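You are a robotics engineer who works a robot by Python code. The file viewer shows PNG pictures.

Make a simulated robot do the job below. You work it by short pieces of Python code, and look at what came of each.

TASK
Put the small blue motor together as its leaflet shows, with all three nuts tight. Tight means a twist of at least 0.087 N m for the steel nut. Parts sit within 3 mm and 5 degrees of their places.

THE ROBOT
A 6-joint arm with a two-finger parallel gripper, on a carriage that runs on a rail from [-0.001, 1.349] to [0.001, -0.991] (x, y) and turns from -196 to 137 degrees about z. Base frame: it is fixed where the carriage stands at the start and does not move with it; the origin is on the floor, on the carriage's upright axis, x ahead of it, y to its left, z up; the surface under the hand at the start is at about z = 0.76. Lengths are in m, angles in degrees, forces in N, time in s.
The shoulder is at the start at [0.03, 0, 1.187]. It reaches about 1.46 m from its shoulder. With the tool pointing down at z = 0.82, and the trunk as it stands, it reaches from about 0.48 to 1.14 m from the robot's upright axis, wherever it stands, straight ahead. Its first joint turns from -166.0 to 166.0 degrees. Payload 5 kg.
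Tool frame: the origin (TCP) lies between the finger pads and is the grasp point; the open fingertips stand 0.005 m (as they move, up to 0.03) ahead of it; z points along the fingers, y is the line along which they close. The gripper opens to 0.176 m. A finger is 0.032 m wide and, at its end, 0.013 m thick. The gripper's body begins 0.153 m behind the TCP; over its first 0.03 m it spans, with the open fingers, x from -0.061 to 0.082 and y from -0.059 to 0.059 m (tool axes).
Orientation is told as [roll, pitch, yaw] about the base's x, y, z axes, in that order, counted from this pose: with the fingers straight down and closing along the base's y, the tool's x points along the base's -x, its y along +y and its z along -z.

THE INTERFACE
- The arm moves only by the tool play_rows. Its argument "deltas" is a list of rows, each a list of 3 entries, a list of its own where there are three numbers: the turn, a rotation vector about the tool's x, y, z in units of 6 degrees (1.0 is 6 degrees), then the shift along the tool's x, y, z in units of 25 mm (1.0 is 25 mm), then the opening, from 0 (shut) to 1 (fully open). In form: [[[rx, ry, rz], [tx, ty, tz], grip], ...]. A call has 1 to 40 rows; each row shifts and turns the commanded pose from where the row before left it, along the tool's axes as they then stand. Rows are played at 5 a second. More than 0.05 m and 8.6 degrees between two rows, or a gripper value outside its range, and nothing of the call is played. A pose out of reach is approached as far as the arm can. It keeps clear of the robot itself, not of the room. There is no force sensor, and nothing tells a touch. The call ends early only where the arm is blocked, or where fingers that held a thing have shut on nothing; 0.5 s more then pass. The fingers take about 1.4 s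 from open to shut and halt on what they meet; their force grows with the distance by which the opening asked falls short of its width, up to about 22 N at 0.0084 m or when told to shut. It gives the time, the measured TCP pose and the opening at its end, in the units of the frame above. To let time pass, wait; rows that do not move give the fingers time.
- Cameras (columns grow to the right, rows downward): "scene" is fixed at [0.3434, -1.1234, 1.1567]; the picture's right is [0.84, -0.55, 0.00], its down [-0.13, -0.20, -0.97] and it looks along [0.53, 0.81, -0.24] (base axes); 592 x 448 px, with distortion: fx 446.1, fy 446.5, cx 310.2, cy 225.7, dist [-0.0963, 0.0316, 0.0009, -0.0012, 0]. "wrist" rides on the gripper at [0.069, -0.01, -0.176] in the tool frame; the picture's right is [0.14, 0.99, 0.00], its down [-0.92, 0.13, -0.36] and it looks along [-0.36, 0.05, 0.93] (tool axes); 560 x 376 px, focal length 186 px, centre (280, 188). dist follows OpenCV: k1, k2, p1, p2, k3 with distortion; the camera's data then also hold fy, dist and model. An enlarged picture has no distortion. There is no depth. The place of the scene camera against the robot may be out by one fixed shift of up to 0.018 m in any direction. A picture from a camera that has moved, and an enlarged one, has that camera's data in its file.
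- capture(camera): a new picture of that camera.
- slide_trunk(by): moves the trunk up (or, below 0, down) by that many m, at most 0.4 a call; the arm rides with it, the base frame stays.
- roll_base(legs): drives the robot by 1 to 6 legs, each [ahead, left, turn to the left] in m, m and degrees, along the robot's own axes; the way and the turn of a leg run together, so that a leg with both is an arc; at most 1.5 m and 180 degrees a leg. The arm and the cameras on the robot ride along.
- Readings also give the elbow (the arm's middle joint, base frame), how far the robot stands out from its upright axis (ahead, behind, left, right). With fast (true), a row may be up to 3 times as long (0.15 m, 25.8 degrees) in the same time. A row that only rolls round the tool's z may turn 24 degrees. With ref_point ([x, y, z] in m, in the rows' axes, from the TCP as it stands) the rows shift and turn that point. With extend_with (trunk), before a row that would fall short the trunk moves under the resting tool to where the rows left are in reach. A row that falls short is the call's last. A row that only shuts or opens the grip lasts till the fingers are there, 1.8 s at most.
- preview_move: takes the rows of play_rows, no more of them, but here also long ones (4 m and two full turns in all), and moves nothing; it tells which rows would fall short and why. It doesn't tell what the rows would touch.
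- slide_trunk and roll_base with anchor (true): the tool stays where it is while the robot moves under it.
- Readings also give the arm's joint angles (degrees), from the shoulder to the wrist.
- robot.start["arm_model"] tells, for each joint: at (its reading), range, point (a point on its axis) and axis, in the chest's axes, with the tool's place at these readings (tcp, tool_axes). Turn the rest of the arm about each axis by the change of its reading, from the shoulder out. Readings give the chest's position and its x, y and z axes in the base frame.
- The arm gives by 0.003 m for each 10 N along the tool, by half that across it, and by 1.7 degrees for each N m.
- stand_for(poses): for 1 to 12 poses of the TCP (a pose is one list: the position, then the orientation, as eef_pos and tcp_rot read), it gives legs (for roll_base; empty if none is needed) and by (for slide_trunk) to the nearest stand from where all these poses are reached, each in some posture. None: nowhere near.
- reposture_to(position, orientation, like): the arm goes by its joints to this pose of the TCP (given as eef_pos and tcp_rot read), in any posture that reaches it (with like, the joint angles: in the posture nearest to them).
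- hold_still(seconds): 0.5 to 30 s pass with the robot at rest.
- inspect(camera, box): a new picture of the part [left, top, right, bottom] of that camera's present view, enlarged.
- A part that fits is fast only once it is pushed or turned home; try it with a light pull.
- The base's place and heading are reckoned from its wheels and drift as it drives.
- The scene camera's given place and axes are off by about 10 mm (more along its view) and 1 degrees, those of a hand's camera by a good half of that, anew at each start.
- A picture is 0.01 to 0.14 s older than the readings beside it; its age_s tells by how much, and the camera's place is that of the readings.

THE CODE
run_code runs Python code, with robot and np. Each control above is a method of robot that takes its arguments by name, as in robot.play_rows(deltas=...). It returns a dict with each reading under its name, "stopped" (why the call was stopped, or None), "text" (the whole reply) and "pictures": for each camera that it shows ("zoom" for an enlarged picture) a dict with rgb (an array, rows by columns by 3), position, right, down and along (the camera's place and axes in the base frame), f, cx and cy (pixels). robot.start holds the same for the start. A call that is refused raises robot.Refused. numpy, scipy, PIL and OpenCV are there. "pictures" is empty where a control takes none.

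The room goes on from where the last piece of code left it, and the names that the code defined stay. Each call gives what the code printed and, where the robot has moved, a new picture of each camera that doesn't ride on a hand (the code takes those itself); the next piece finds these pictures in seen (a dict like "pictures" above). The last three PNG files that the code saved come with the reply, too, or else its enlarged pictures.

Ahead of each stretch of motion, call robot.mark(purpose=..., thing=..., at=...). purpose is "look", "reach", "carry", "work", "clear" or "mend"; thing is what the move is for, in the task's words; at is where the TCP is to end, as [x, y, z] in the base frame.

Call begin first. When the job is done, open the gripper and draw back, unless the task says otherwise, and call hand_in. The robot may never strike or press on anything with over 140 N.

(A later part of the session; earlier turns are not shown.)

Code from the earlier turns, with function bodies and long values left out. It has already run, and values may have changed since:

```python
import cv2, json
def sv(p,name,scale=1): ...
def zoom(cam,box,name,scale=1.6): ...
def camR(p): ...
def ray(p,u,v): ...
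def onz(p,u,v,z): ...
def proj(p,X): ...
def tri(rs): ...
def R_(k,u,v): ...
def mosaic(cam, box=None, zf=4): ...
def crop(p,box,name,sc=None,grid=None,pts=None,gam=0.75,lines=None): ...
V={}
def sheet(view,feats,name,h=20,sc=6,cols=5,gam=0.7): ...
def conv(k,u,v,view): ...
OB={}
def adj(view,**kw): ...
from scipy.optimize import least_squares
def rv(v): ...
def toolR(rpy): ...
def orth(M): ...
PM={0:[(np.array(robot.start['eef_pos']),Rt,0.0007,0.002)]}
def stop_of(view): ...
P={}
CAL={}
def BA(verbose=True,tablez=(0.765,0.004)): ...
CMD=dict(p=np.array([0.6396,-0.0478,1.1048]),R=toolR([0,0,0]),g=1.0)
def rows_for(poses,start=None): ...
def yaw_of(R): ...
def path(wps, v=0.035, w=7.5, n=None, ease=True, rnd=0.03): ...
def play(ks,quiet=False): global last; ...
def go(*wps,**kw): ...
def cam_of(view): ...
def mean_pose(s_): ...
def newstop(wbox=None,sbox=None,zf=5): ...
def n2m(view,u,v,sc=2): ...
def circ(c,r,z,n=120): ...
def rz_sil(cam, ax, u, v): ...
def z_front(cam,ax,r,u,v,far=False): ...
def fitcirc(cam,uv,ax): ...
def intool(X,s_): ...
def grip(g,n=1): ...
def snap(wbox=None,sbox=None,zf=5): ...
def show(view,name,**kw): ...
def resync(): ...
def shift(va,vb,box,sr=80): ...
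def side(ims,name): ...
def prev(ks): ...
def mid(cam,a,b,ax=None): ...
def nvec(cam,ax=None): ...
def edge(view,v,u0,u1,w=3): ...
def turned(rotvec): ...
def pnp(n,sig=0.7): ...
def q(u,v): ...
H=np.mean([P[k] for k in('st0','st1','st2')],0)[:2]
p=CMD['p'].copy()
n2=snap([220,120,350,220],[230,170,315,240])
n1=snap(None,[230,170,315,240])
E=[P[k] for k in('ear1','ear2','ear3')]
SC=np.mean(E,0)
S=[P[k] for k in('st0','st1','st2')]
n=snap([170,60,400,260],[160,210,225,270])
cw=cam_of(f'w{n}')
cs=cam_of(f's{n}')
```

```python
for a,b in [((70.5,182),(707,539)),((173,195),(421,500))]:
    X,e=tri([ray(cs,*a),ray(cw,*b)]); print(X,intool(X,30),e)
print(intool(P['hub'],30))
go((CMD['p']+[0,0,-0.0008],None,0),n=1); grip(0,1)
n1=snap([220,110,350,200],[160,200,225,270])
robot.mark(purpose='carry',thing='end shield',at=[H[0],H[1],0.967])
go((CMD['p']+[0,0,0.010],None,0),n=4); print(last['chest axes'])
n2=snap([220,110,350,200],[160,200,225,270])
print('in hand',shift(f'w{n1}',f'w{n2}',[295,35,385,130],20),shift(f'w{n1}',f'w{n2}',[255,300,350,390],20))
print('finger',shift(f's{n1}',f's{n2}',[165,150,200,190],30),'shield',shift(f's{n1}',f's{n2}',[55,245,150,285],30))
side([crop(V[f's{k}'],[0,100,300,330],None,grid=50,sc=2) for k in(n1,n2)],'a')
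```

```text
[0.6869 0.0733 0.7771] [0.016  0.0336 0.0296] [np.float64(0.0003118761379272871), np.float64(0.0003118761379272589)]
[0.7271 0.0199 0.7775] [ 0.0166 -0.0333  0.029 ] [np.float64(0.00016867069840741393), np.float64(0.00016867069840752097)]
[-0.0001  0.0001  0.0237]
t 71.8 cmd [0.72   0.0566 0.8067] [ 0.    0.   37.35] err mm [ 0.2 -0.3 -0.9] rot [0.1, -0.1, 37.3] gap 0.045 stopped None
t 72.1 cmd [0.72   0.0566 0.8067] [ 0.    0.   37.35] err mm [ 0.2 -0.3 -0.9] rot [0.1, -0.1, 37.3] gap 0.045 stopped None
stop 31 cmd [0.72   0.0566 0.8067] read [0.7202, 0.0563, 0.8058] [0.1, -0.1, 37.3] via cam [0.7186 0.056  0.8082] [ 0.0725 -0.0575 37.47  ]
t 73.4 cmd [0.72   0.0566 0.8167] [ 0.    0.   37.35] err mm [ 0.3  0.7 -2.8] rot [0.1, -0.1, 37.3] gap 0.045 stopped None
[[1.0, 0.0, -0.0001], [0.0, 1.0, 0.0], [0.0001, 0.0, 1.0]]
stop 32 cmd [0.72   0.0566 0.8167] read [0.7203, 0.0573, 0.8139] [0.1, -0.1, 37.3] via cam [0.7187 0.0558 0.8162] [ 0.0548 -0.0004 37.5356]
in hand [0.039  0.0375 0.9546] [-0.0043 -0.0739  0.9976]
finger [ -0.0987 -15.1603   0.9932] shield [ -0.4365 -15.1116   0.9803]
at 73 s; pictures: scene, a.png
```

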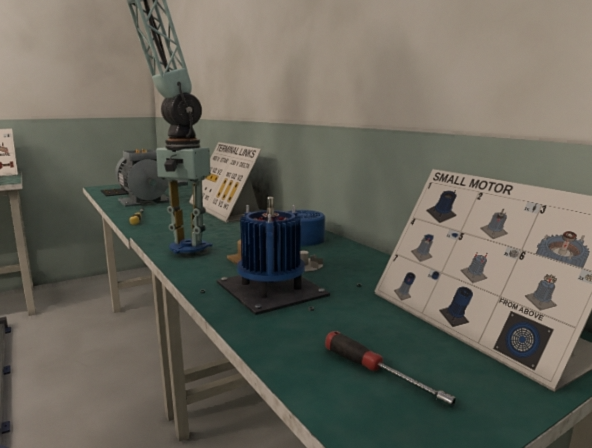

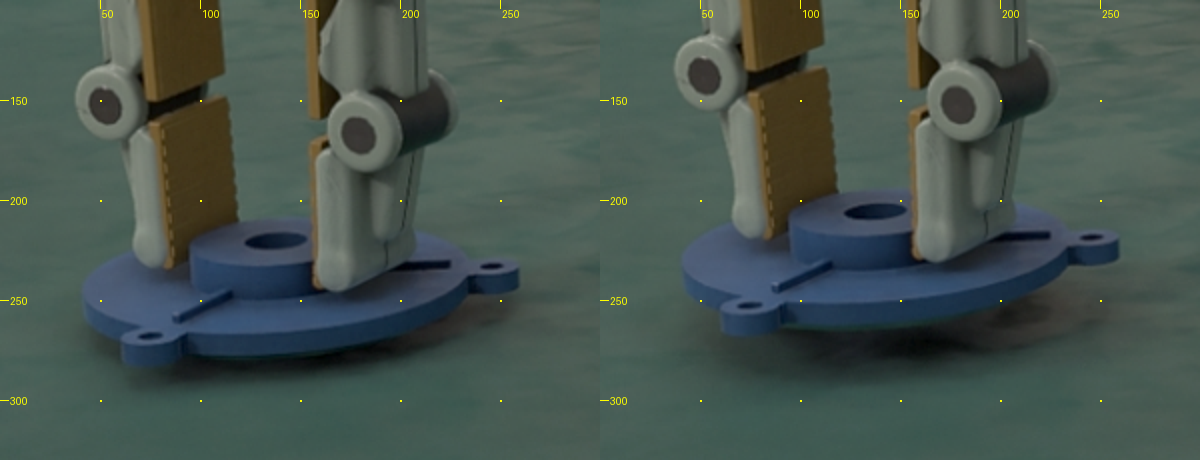

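```python
for k in (30,31,32): PM.pop(k,None)
go(([SC[0],SC[1]-0.01,0.90],41,0),([H[0]-0.02,H[1]+0.14,1.035],55,0),([H[0],H[1],1.035],60,0),([H[0]-0.0003,H[1]-0.0003,1.019],60,0),v=0.025,rnd=0.06)
n=snap([190,70,380,220],[230,150,315,230])
c=cam_of(f'w{n}'); OB[f'w{n}']={k:tuple(proj(c,P[k])) for k in ['nut1','bB','bD','nut2']}
show(f'w{n}','a'); show(f's{n}','b'); sheet(f'w{n}',OB[f'w{n}'],'c',h=25,sc=5)
```

```text
t 78.3 cmd [ 0.7896 -0.3009  1.019 ] [ 0.  0. 60.] err mm [ 0.8  2.2 -2.2] rot [0.0, 0.1, 60.2] gap 0.045 stopped None
stop 33 cmd [ 0.7896 -0.3009  1.019 ] read [0.7904, -0.2987, 1.0168] [0.0, 0.1, 60.2] via cam [ 0.7901 -0.3015  1.0187] [-0.0598  0.1818 60.3465]
at 78 s; pictures: scene, a.png, b.png, c.png
```

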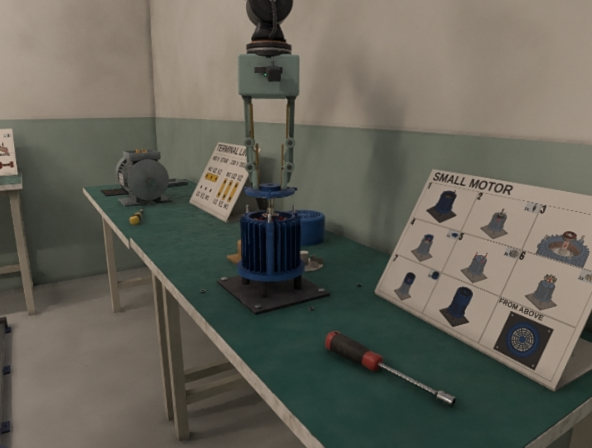

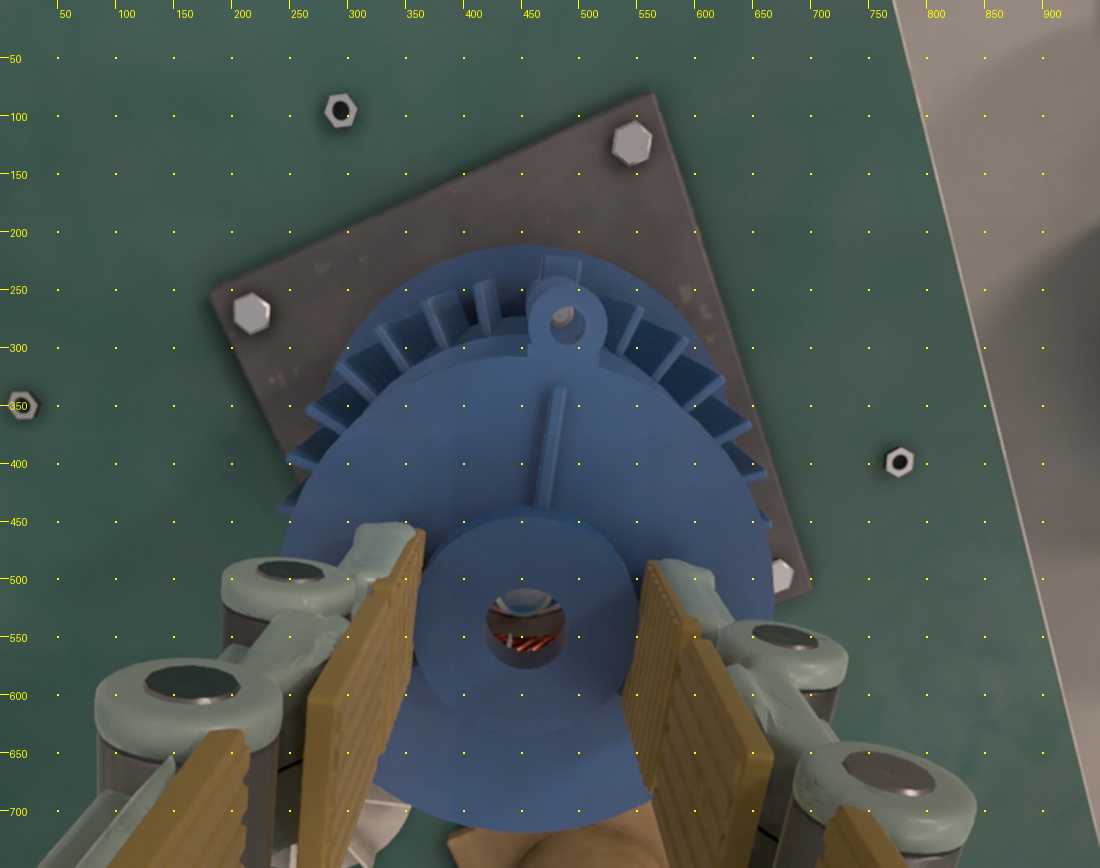

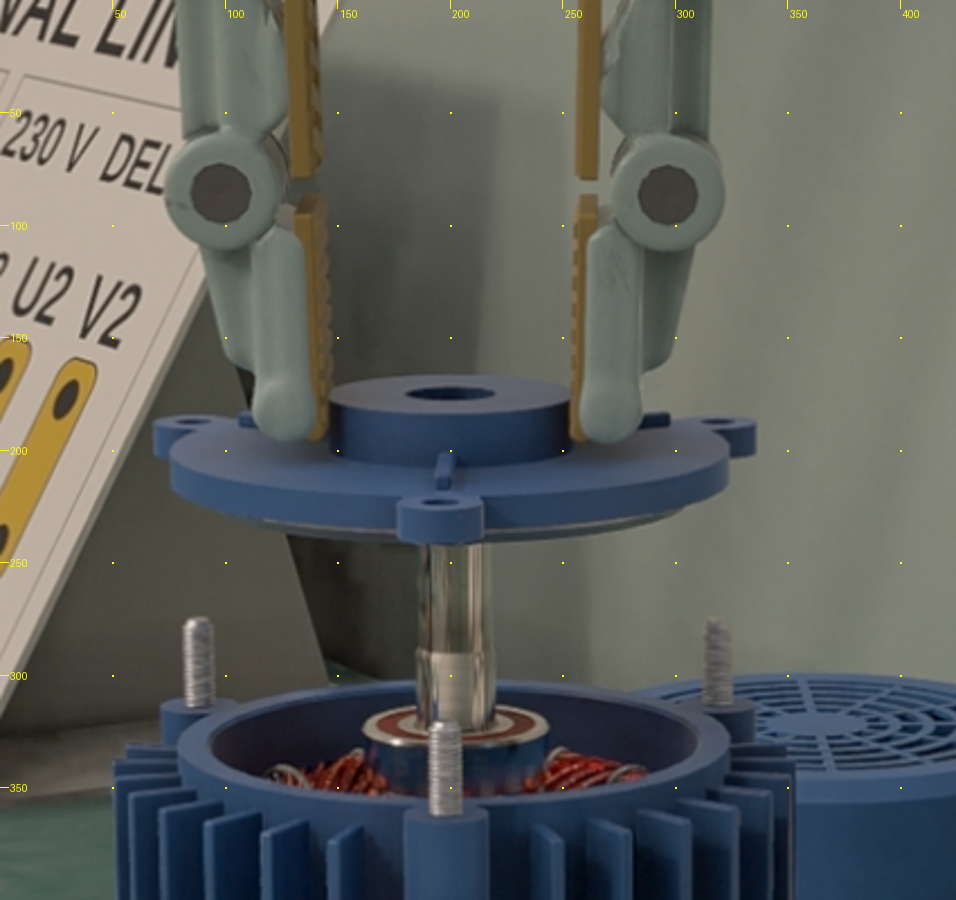

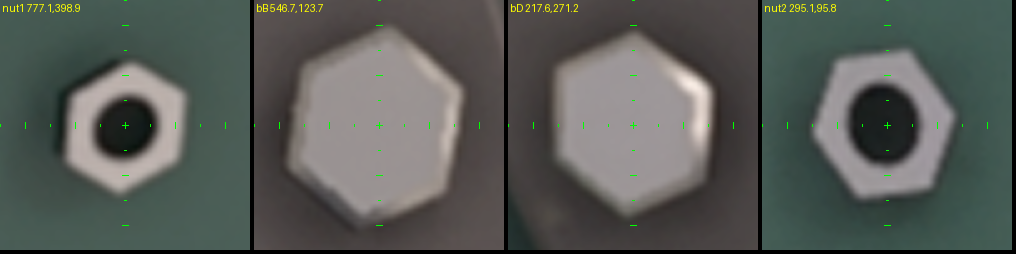

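```python
adj('w33',nut1=(.1,.3),bB=(-.6,0),bD=(-.4,-.2),nut2=(-.6,-.3))
OB['w33']['st2']=(486,270.5)
FW=dict(hub=(454,543),e2=(490,281)); FS=dict(hub=(200.3,174.8),e2=(195.5,223.2),e1=(86,187.5),e0=(318.5,187.8))
sheet('w33',dict(FW,st2=OB['w33']['st2']),'a',h=42,sc=4,gam=.5); sheet('s33',FS,'b',h=25,sc=5.5)
pnp(33)
def fit_shield(n,FW,FS):
    cw,cs=cam_of(f'w{n}'),cam_of(f's{n}')
    M=dict(hub=np.array([0,0,.010]),**{f'e{i}':np.r_[P[f'st{i}'][:2]-H,0] for i in range(3)})
    def f(x):
        R=rv(x[3:]); return np.concatenate([proj(c,np.r_[H,0]+x[:3]+R@M[k])-uv for c,F in((cw,FW),(cs,FS)) for k,uv in F.items()])
    s_=least_squares(f,[0,0,.98,0,0,0],x_scale=.001); print('off mm',s_.x[:3]*1000,'rot deg',np.degrees(s_.x[3:]),np.round(s_.fun,1)); return s_.x
x=fit_shield(33,FW,FS)
```

```text
pnp 33 [ 0.7905 -0.2996  1.0172] [ 0.0808  0.148  60.2013] res [-0.2 -0.2  0.5 -0.1 -0.1  0.2  0.2  0.1 -0.2  0.1]
off mm [  0.4355   0.7443 983.8038] rot deg [-0.3279  0.2121  0.1348] [ 1.  -0.3  0.7  0.4  0.6  0.3  1.7 -0.1 -0.2 -0.2  0.9  0. ]
at 78 s; pictures: a.png, b.png
```

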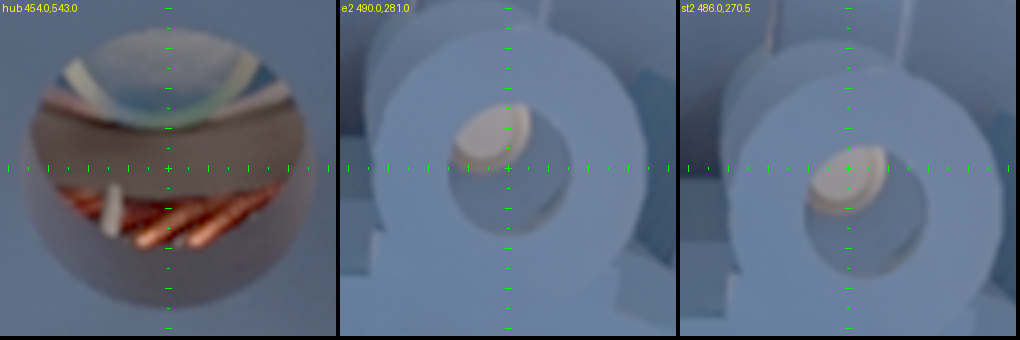

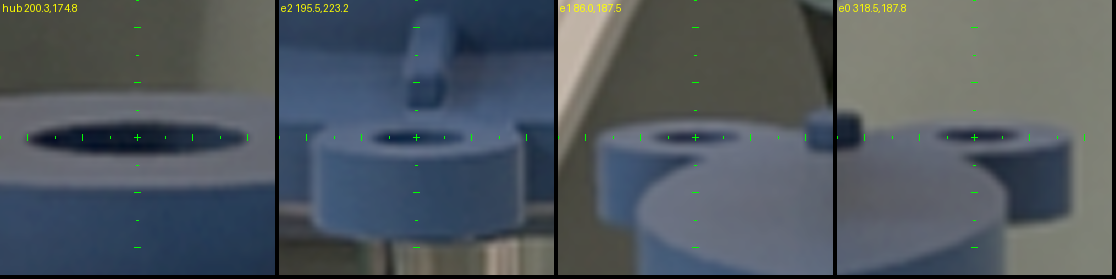

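```python
p=CMD['p']+[-0.0003,-0.0006,0]
go((p+[0,0,-0.004],[0.2,-0.1,59.9],0),(p+[0,0,-0.0515],None,0),v=0.006,rnd=0.002)
print(last['chest axes'])
n=snap([190,70,380,220],[230,170,315,240])
print('in hand',shift('w33',f'w{n}',[440,330,510,450],20))
show(f'w{n}','a'); show(f's{n}','b')
```

```text
t 80.7 cmd [ 0.7893 -0.3015  0.9675] [ 0.2 -0.1 59.9] err mm [ 0.4  1.  -0.9] rot [0.1, -0.3, 59.7] gap 0.045 stopped None
[[1.0, -0.0001, -0.0002], [0.0001, 1.0, 0.0001], [0.0002, -0.0001, 1.0]]
stop 34 cmd [ 0.7893 -0.3015  0.9675] read [0.7897, -0.3005, 0.9666] [0.1, -0.3, 59.7] via cam [ 0.7887 -0.3017  0.969 ] [ 0.0923 -0.3163 59.9425]
in hand [-1.3172  0.5913  0.98  ]
at 81 s; pictures: scene, a.png, b.png
```

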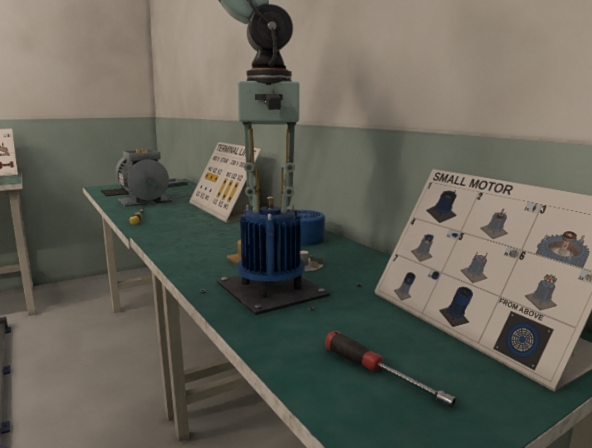

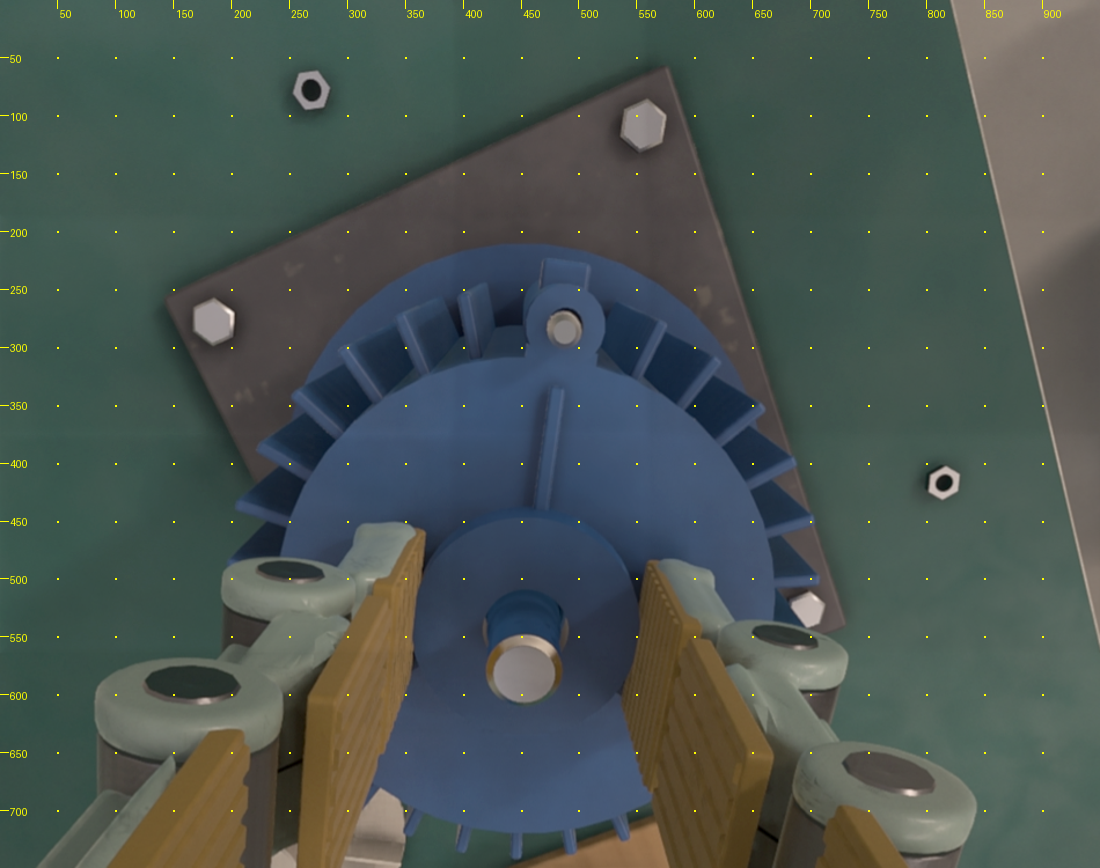

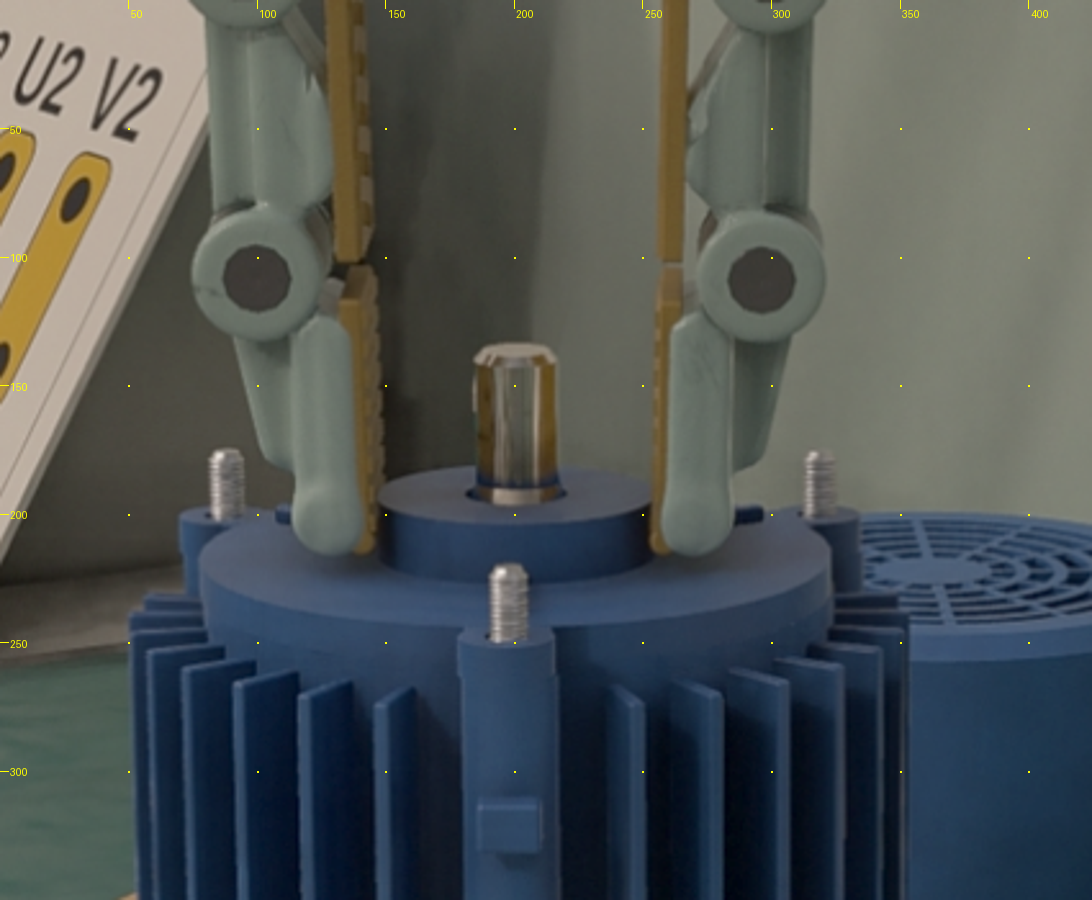

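```python
robot.mark(purpose='work',thing='end shield',at=(CMD['p']+[0,0,-0.003]).tolist())
go((CMD['p']+[0,0,-0.003],None,0),n=3)
n=snap(None,[230,170,315,240]); print('shield',shift('s34',f's{n}',[90,215,300,256],8))
for k in (33,34,35): PM.pop(k,None)
from scipy.ndimage import map_coordinates
def samp(cam,X):
    uv=proj(cam,X); g=cam.setdefault('gray',cam['rgb'][...,0].astype(float)); return map_coordinates(g,[uv[...,1]-.5,uv[...,0]-.5],order=1)
def hexang(cam,C,r=0.0054):
    a=np.linspace(0,2*np.pi,360,endpoint=False); g=samp(cam,circ(C,r,C[2],360)); z=(g*np.exp(6j*a)).mean()
    return round(float(np.degrees(np.angle(z))/6%60),1),round(float(abs(z)),1)   # azimuth of a corner
for k in('nut1','nut2','nut3'): print(k,P[k],[hexang(cam_of(v),P[k]) for v in('w1','w33')])
cs=cam_of('s0'); cw=cam_of('w1')
print('leaflet',tri([ray(cs,1374,1463),ray(cw,*n2m('w1',368,316))]),tri([ray(cs,1668,843),ray(cw,*n2m('w1',88,526))]))
print('nut bottom',z_front(cs,P['nut2'],0.0057,1053,1557),z_front(cs,P['nut1'],0.0057,510,1469.3))
cs=cam_of('s34'); print('ear top',z_front(cs,P['st2'],0.0075,197,251.5),'stud',P['st2'])
```

```text
t 81.5 cmd [ 0.7893 -0.3015  0.9645] [ 0.2 -0.1 59.9] err mm [0.5 0.9 2. ] rot [0.2, -0.3, 59.7] gap 0.045 stopped None
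stop 35 cmd [ 0.7893 -0.3015  0.9645] read [0.7898, -0.3006, 0.9665] [0.2, -0.3, 59.7] via cam [ 0.7888 -0.3019  0.969 ] [ 0.138  -0.2685 59.9263]
shield [0.0316 0.0354 0.9971]
nut1 [ 0.6527 -0.2388  0.7646] [(10.1, 15.6), (9.7, 14.3)]
nut2 [ 0.8063 -0.4365  0.7646] [(44.2, 15.6), (44.4, 15.6)]
nut3 [ 0.9677 -0.3902  0.7646] [(40.2, 8.2), (39.8, 11.2)]
leaflet (array([ 0.9708, -0.4416,  0.7632]), [np.float64(0.0013596769372053099), np.float64(0.0013596769372054497)]) (array([ 1.1171, -0.4483,  1.0249]), [np.float64(0.0002935625694290145), np.float64(0.00029356256942884536)])
nut bottom 0.7597 0.7597
ear top 0.934 stud [ 0.761  -0.3508  0.945 ]
at 82 s; pictures: scene, 381_zoom.png
```

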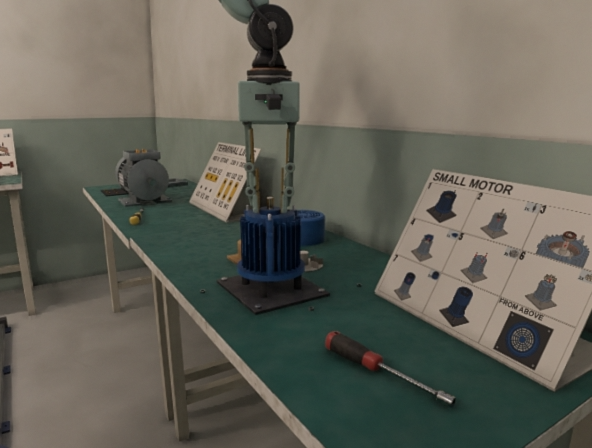

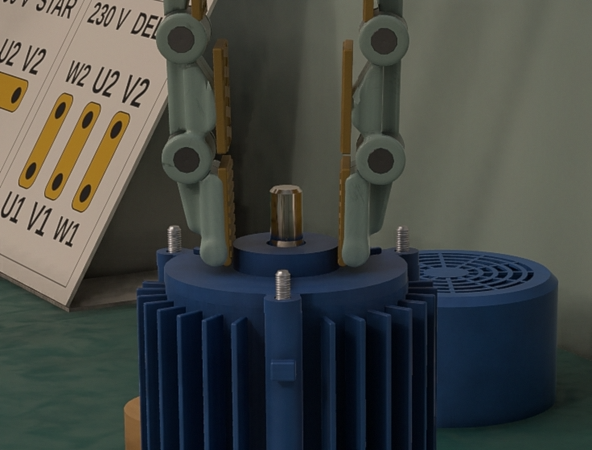

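```python
N=P['nut2'].copy(); p=CMD['p'].copy()
robot.mark(purpose='clear',thing='end shield',at=[p[0],p[1],1.015])
go((p+[0,0,0.004],None,0.056),n=1)
robot.mark(purpose='reach',thing='first nut',at=[N[0],N[1],0.79])
go(([p[0],p[1],1.025],58,0.056),([N[0],N[1],1.015],46,0.03),([N[0],N[1],0.88],44.3,0.02),([N[0],N[1],0.793],44.3,0.02),rnd=0.03,v=0.03)
def nutlook(C,name='a'):
    cs=dict(cam_of('s0')); u,v=proj(cs,C); u=u/5+100; v=v/5
    n=snap([225,125,337,200],[int(u)-45,int(v)-52,int(u)+45,int(v)+16],zf=6)
    cs=cam_of(f's{n}'); cw=cam_of(f'w{n}'); u,v=proj(cs,C)
    side([crop(V[f'w{n}'],[240,205,440,365],None,grid=20,sc=3.6,gam=.6),crop(V[f's{n}'],[u-100,v-130,u+100,v+30],None,grid=20,sc=3.6,gam=.6)],name)
    return n
n=nutlook(N)
```

```text
t 82.3 cmd [ 0.7893 -0.3015  0.9685] [ 0.2 -0.1 59.9] err mm [-0.4 -1.3 -0.5] rot [0.2, -0.3, 59.7] gap 0.0564 stopped None
t 86.0 cmd [ 0.8063 -0.4365  0.793 ] [ 0.   0.  44.3] err mm [ 0.1  0.9 -1. ] rot [0.1, 0.1, 44.3] gap 0.0206 stopped None
stop 36 cmd [ 0.8063 -0.4365  0.793 ] read [0.8064, -0.4356, 0.792] [0.1, 0.1, 44.3] via cam [ 0.8048 -0.4363  0.7926] [-0.0527  0.1254 44.4111]
at 86 s; pictures: scene, a.png
```

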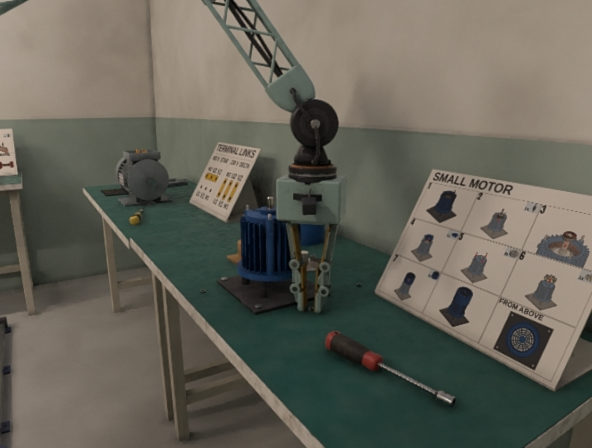

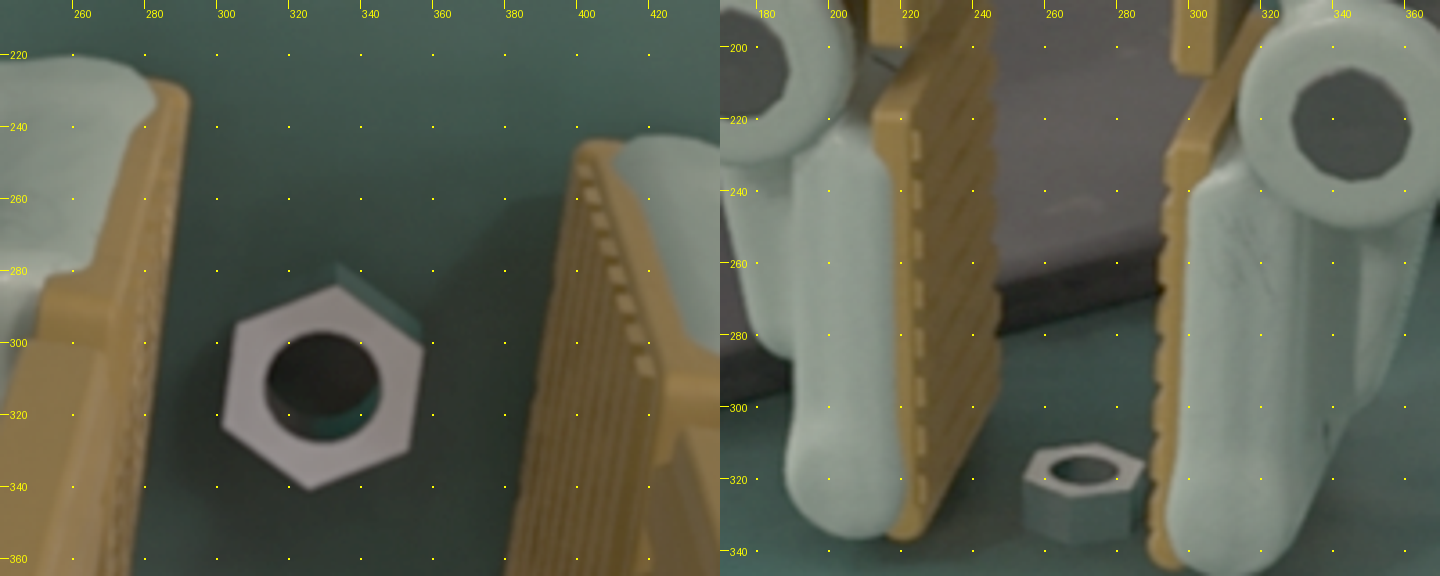

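```python
HG=[]
for s_ in (5,15,23,2,1,21,12):
    a,b=intool(P[f'hR{s_}'],s_),intool(P[f'hL{s_}'],s_); HG.append([a[1]-b[1],*(a+b)/2]); 
HG=np.array(HG); print(HG*1000)
hz=np.polyfit(HG[:,0],HG[:,3],2); print(hz,(np.polyval(hz,HG[:,0])-HG[:,3])*1000)
HX,HY=HG[:,1].mean(),HG[:,2].mean()
def hinges(gap):
    d=gap+0.0363; z=np.polyval(hz,d); return np.array([[HX,HY+d/2,z],[HX,HY-d/2,z]])
def tipoff(gap): return np.polyval(hz,gap+0.0363)+0.0453
print([round(tipoff(g),4) for g in(0,.01,.016,.02,.036,.05)])
def blob(p,uv,R,dark=True,it=3):
    g=p['rgb'][...,1].astype(float); u,v=uv
    for _ in range(it):
        y0,x0=int(v-R-2),int(u-R-2); sub=g[max(y0,0):int(v+R+3),max(x0,0):int(u+R+3)]; Y,X=np.mgrid[:sub.shape[0],:sub.shape[1]]; Y=Y+max(y0,0)+.5; X=X+max(x0,0)+.5
        d=np.hypot(X-u,Y-v); lo=np.median(sub[d<R*.55]); hi=np.median(sub[(d>R*.88)&(d<R)])
        w=np.clip(((hi-sub)/(hi-lo)-.3)/.3,0,1)*(d<R); u,v=(w*X).sum()/w.sum(),(w*Y).sum()/w.sum()
    return np.array([u,v])
def pose_from(n,wfeat={},gap=None,flip=False):
    gap=last['finger_gap'] if gap is None else gap
    cs=cam_of(f's{n}'); t0,R0_=mean_pose(n); hs=hinges(gap)*([-1,1,1] if flip else 1)
    X=t0+hs@R0_.T; uv=np.array([blob(cs,q,0.0068*cs['f']/np.linalg.norm(x-cs['position'])) for q,x in zip(proj(cs,X),X)]); p=V.get(f'w{n}')
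    def f(x):
        t=t0+x[:3]; R=rv(x[3:])@R0_; r=[x[:3]/0.0012,x[3:]/0.002,(proj(cs,t+hs@R.T)-uv).ravel()/0.5]
        C,RC=t+R@CAL['TM'],R@CAL['RM']
        for k,q_ in wfeat.items():
            q=(P[k]-C)@RC; r.append((np.array([p['cx']+p['f']*q[0]/q[2],p['cy']+p['f']*q[1]/q[2]])-q_)/0.6)
        return np.concatenate(r)
    s_=least_squares(f,np.zeros(6),x_scale=.001); CAL['pose'][n]=(t0+s_.x[:3],rv(s_.x[3:])@R0_); t=CAL['pose'][n][0]
    print('pose',n,t,'err mm',np.round((t-CMD['p'])*1000,2),yaw_of(CAL['pose'][n][1]),'tip z',round(t[2]-tipoff(gap),4),'res',np.round(s_.fun[6:]*.5,1)); return CAL['pose'][n]
uv=blob(V['w36'],(330,312),21); print(uv)
pose_from(36,{'nut2':uv}); print(intool(N,36))
for a,b in [((225,337.5),(399.5,243.5)),((290,345),(293,228))]:
    X,e=tri([ray(cam_of('s36'),*a),ray(cam_of('w36'),*b)]); print(X,intool(X,36),e)
```

```text
[[ 34.1373  17.3972  -0.238  -19.2041]
 [ 50.0885  17.2446  -0.1385 -17.0612]
 [ 70.2143  17.386   -0.191  -16.0269]
 [ 72.9555  17.3843  -0.2807 -15.7724]
 [ 85.7288  17.6141  -0.374  -16.1727]
 [ 91.3138  17.628   -0.2638 -15.9085]
 [104.7043  17.4732  -0.0926 -16.2626]]
[-1.361   0.2265 -0.0252] [ 0.1366 -0.2223  0.006  -0.1618  0.3725  0.0274 -0.1583]
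[np.float64(0.0265), np.float64(0.0277), np.float64(0.0282), np.float64(0.0285), np.float64(0.0293), np.float64(0.0295)]
[329.7428 312.514 ]
pose 36 [ 0.806  -0.4352  0.7917] err mm [-0.37  1.28 -1.27] [ 0.0963  0.0919 44.3414] tip z 0.7632 res [-0.2 -0.1 -0.2  0.1  0.3  0. ]
[ 0.0006 -0.0012  0.0272]
[ 0.7872 -0.4388  0.7631] [0.0159 0.0105 0.0287] [np.float64(0.00025407372043897107), np.float64(0.00025407372043909874)]
[ 0.802  -0.4541  0.7629] [ 0.016  -0.0108  0.0289] [np.float64(0.0002351487954458679), np.float64(0.00023514879544562188)]
at 86 s; pictures: none, as the robot has not moved
```

```python
def tipoff(gap): return np.polyval(hz,gap+0.0363)+0.0456
go((CMD['p']+[0.0003,-0.0012,-0.0024],None,0.018),n=1)
grip(0,2)
n=nutlook(N); pose_from(n)
uv=blob(V[f'w{n}'],(336,318),21); print(uv, intool(onz(cam_of(f'w{n}'),*uv,N[2]),n))
```

```text
t 86.7 cmd [ 0.8066 -0.4377  0.7906] [ 0.   0.  44.3] err mm [-1.6  2.1 -0.1] rot [0.1, 0.1, 44.3] gap 0.018 stopped None
t 87.7 cmd [ 0.8066 -0.4377  0.7906] [ 0.   0.  44.3] err mm [-1.6  2.1 -0.1] rot [0.1, 0.1, 44.3] gap 0.0102 stopped None
stop 37 cmd [ 0.8066 -0.4377  0.7906] read [0.805, -0.4356, 0.7905] [0.1, 0.1, 44.3] via cam [ 0.8048 -0.4358  0.7919] [-0.0577  0.0051 44.3999]
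pose 37 [ 0.8066 -0.4358  0.7897] err mm [-0.02  1.87 -0.9 ] [ 0.032   0.0679 44.2901] tip z 0.7617 res [-1.4 -0.3  1.3  0.2]
[335.3472 318.7964] [ 0.0001 -0.0001  0.0251]
at 88 s; pictures: scene, a.png
```

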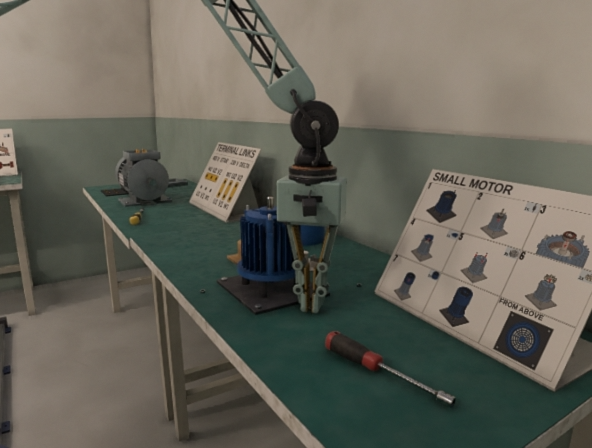

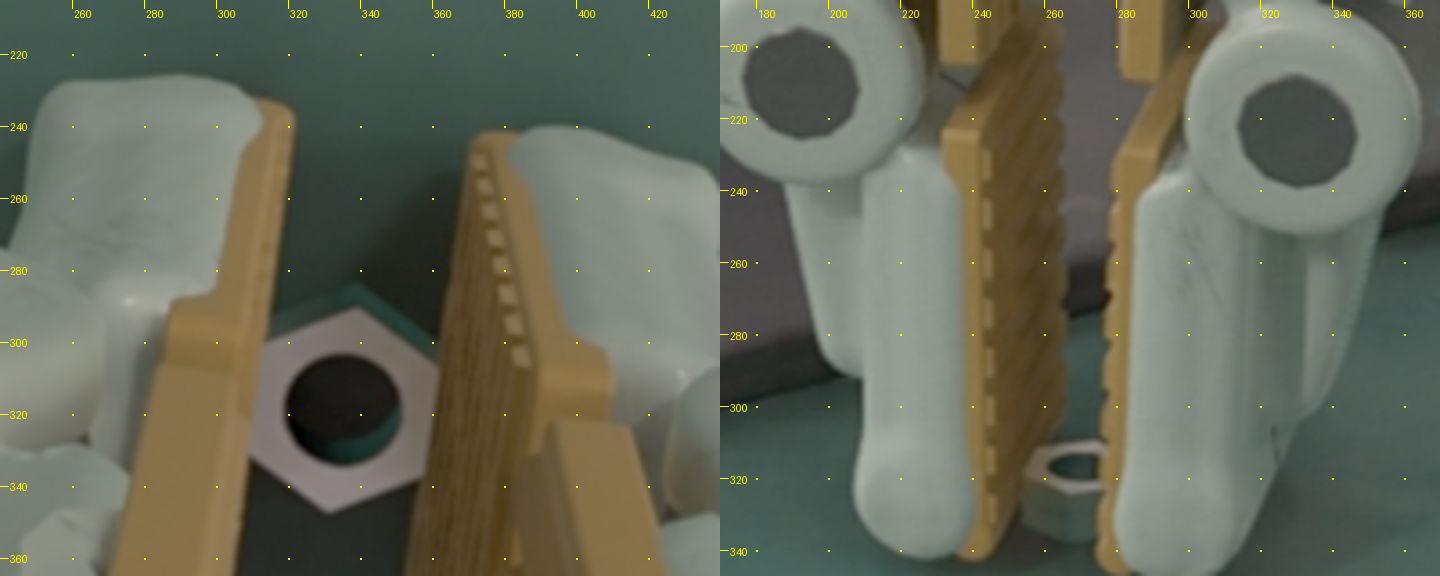

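```python
ST=P['st2'].copy()
robot.mark(purpose='carry',thing='first nut',at=[ST[0],ST[1],0.974])
p=CMD['p'].copy()
go(([p[0],p[1],1.0],55,0),([ST[0],ST[1]-0.0003,1.0],62,0),([ST[0],ST[1]-0.0003,0.979],62,0),rnd=0.04,v=0.03)
def studlook(ST,name='a',wbox=[200,85,370,200]):
    cs=dict(cam_of('s0')); u,v=proj(cs,ST); u=u/5+100; v=v/5
    n=snap(wbox,[int(u)-45,int(v)-48,int(u)+45,int(v)+20],zf=6); pose_from(n)
    cs=cam_of(f's{n}'); cw=cam_of(f'w{n}'); u,v=proj(cs,ST); a,b=cw['cx']+10,cw['cy']-70
    side([crop(V[f'w{n}'],[a-55,b-50,a+45,b+60],None,grid=10,sc=6.5,gam=.6,pts=[proj(cw,ST)]),crop(V[f's{n}'],[u-50,v-55,u+50,v+55],None,grid=10,sc=6.5,gam=.6)],name)
    return n
n=studlook(ST)
c=cam_of(f'w{n}'); WF={k:tuple(proj(c,P[k])) for k in ['nut1','bB','bD']}; sheet(f'w{n}',WF,'b',h=25,sc=5)
show(f'w{n}','c')
```

```text
t 90.8 cmd [ 0.761  -0.3511  0.979 ] [ 0.  0. 62.] err mm [ 1.7  2.  -1.9] rot [-0.1, -0.1, 61.9] gap 0.0102 stopped None
stop 38 cmd [ 0.761  -0.3511  0.979 ] read [0.7627, -0.3491, 0.9771] [-0.1, -0.1, 61.9] via cam [ 0.762 -0.352  0.977] [-0.2672 -0.1107 62.1112]
pose 38 [ 0.7626 -0.3489  0.9767] err mm [ 1.6   2.18 -2.34] [-0.1055 -0.0844 61.9505] tip z 0.9487 res [-1.4  0.   1.5 -0.1]
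at 91 s; pictures: scene, a.png, b.png, c.png
```

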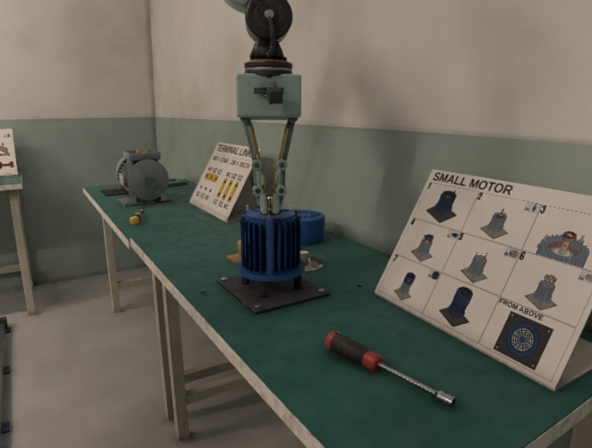

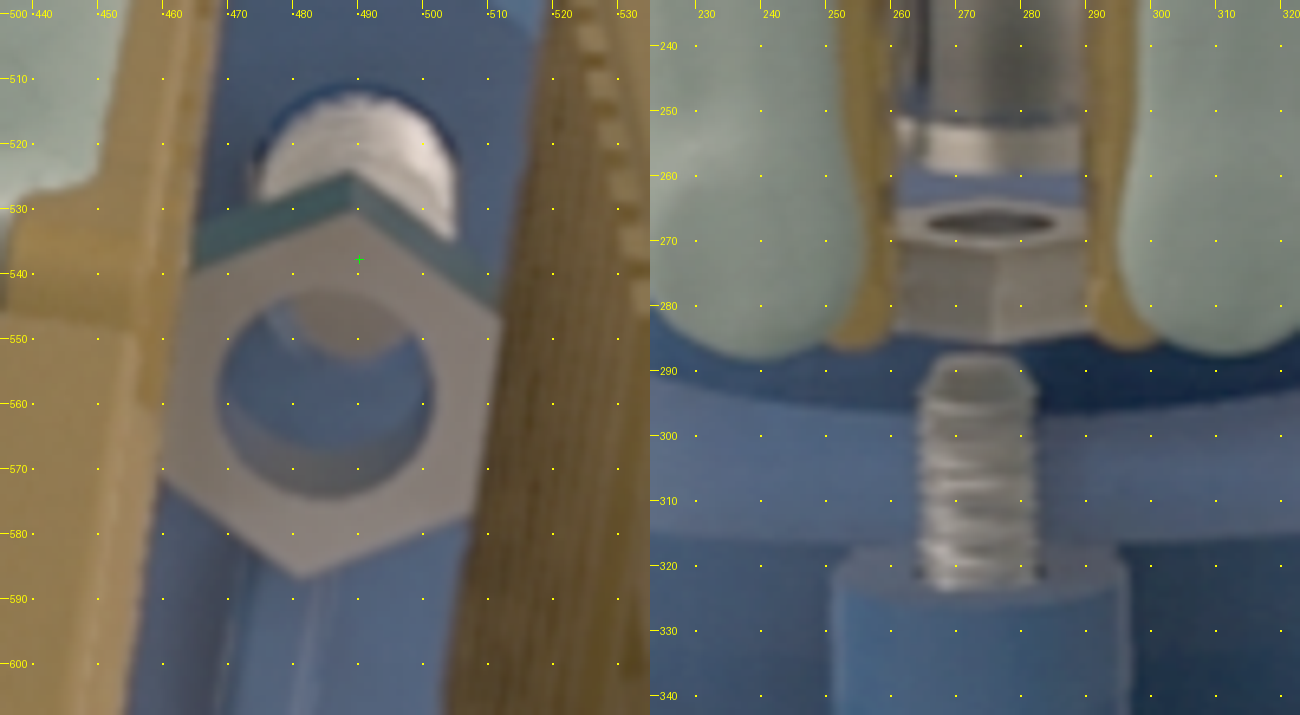

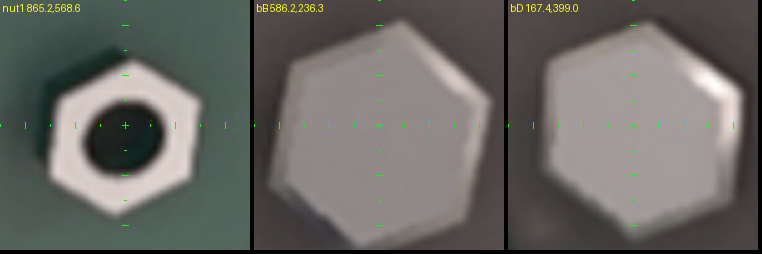

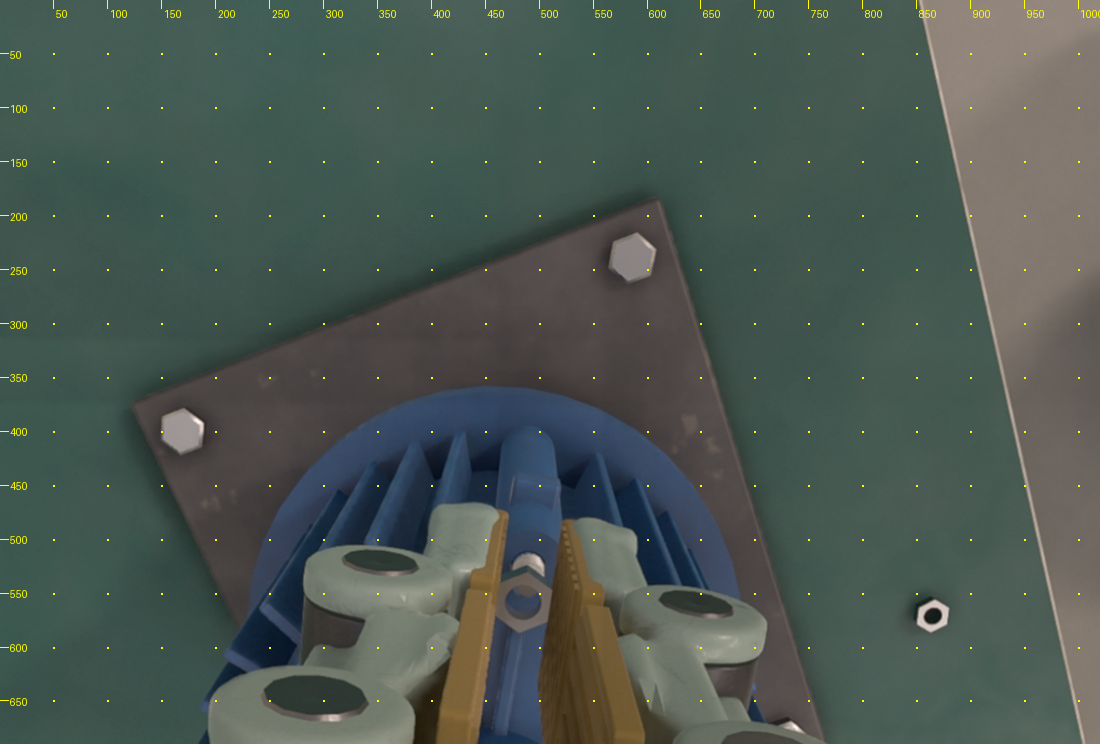

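```python
def hinges(gap):
    d=gap+(0.0353 if gap<0.013 else 0.036); z=np.polyval(hz,gap+0.0363); return np.array([[HX,HY+d/2,z],[HX,HY-d/2,z]])
t,R=pose_from(38,dict(nut1=(865,571.2),bB=(586.2,238.3),bD=(168.8,400),st2=(489.7,541.2)))
NT=np.array([0.0001,-0.0001,0.0251]); d=ST-(t+R@NT); print('to go',d*1000)
go((CMD['p']+[d[0],d[1],-0.0005],None,0),n=2)
n=studlook(ST)
def wfeats(n,ref=38,keys=('nut1','bB','bD'),h=26):
    c=cam_of(f'w{n}'); cr=cam_of(f'w{ref}'); out={}
    for k in keys:
        # compare top-down patches on the feature's own plane
        g=np.arange(-40,41)*0.0003; X=np.stack(np.meshgrid(P[k][0]+g,P[k][1]+g,[P[k][2]],indexing='ij'),-1)[:,:,0]
        uv=proj(c,P[k]); Hh,Ww=c['rgb'].shape[:2]
        if not(30<uv[0]<Ww-30 and 30<uv[1]<Hh-30): continue
        A=samp(cr,X).astype(np.float32)[12:-12,12:-12]; B_=samp(c,X).astype(np.float32)
        m=cv2.matchTemplate(B_,A,cv2.TM_CCOEFF_NORMED); i,j=np.unravel_index(m.argmax(),m.shape)
        if m.max()<0.8 or min(i,j)==0 or max(i,j)==24: continue
        f=lambda a,b,c:(a-c)/(2*(a-2*b+c))
        out[k]=proj(c,P[k]+0.0003*np.array([i-12+f(*m[i-1:i+2,j]),j-12+f(*m[i,j-1:j+2]),0]))
    return out
t,R=pose_from(n,wfeats(n)); print('to go',(ST-(t+R@NT))*1000)
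```

```text
pose 38 [ 0.7622 -0.3495  0.9768] err mm [ 1.22  1.53 -2.17] [-0.1735 -0.1224 62.0321] tip z 0.9489 res [-0.   0.1 -0.1 -0.2  0.  -0.4  0.4  0.2 -0.5  0.2  0.1  0. ]
to go [-1.3497 -1.1023 -6.7462]
t 91.3 cmd [ 0.7596 -0.3522  0.9785] [ 0.  0. 62.] err mm [ 1.6  0.8 -2.2] rot [-0.2, -0.1, 61.9] gap 0.0102 stopped None
stop 39 cmd [ 0.7596 -0.3522  0.9785] read [0.7612, -0.3514, 0.9763] [-0.2, -0.1, 61.9] via cam [ 0.7612 -0.3523  0.9784] [-0.2961 -0.1397 62.1994]
pose 39 [ 0.7608 -0.3518  0.9773] err mm [ 1.19  0.41 -1.18] [-0.1784 -0.0896 61.966 ] tip z 0.9493 res [-0.  0.  0. -0.]
pose 39 [ 0.7612 -0.3511  0.9772] err mm [ 1.53  1.04 -1.31] [-0.2167 -0.0994 62.0309] tip z 0.9492 res [ 0.1  0.1 -0.  -0.1 -0.1 -0.1 -0.1  0.   0.1  0.1]
to go [-0.3252  0.5006 -7.1049]
at 91 s; pictures: scene, a.png
```

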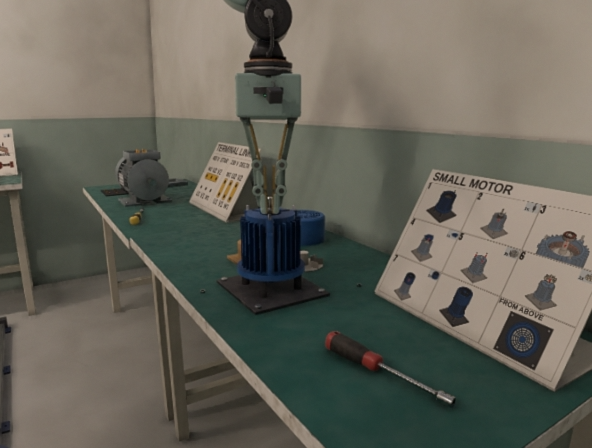

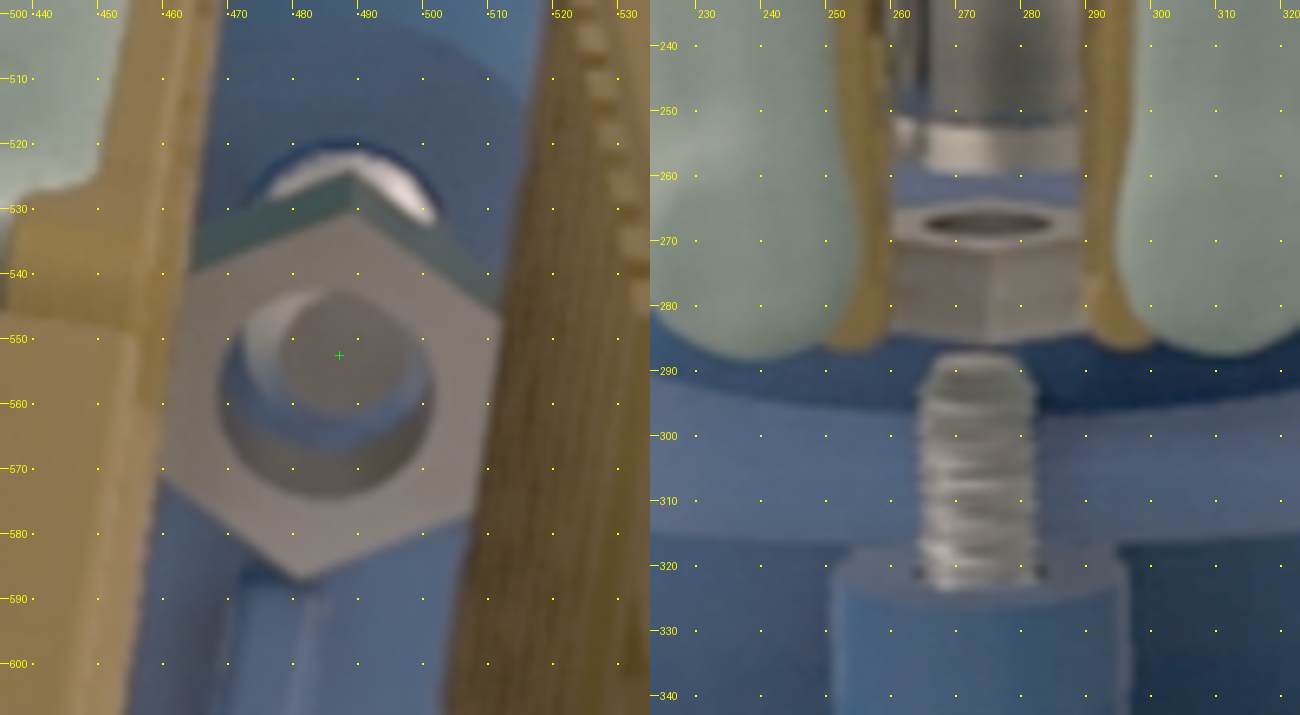

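```python
go((CMD['p']+[-0.0003,0.0004,-0.004],[0.15,0.1,62],0),n=4)
n=studlook(ST); t,R=pose_from(n,wfeats(n)); print('to go',(ST-(t+R@NT))*1000)
```

```text
t 92.3 cmd [ 0.7593 -0.3518  0.9745] [ 0.15  0.1  62.  ] err mm [ 0.7  0.9 -0.1] rot [0.3, 0.2, 62.0] gap 0.0102 stopped None
stop 40 cmd [ 0.7593 -0.3518  0.9745] read [0.76, -0.3509, 0.9744] [0.3, 0.2, 62.0] via cam [ 0.7581 -0.3527  0.9757] [ 0.4545  0.2743 62.2531]
pose 40 [ 0.7593 -0.3514  0.9745] err mm [-0.01  0.41  0.04] [ 0.2909  0.1953 62.0431] tip z 0.9466 res [ 0.1 -0.1 -0.1  0.1]
pose 40 [ 0.7593 -0.3514  0.9745] err mm [-0.01  0.4   0.02] [ 0.2701  0.2193 62.0555] tip z 0.9465 res [ 0.1 -0.  -0.1  0.1 -0.1 -0.1 -0.1  0.1  0.1 -0. ]
to go [ 1.769   0.7664 -4.4423]
at 92 s; pictures: scene, a.png
```

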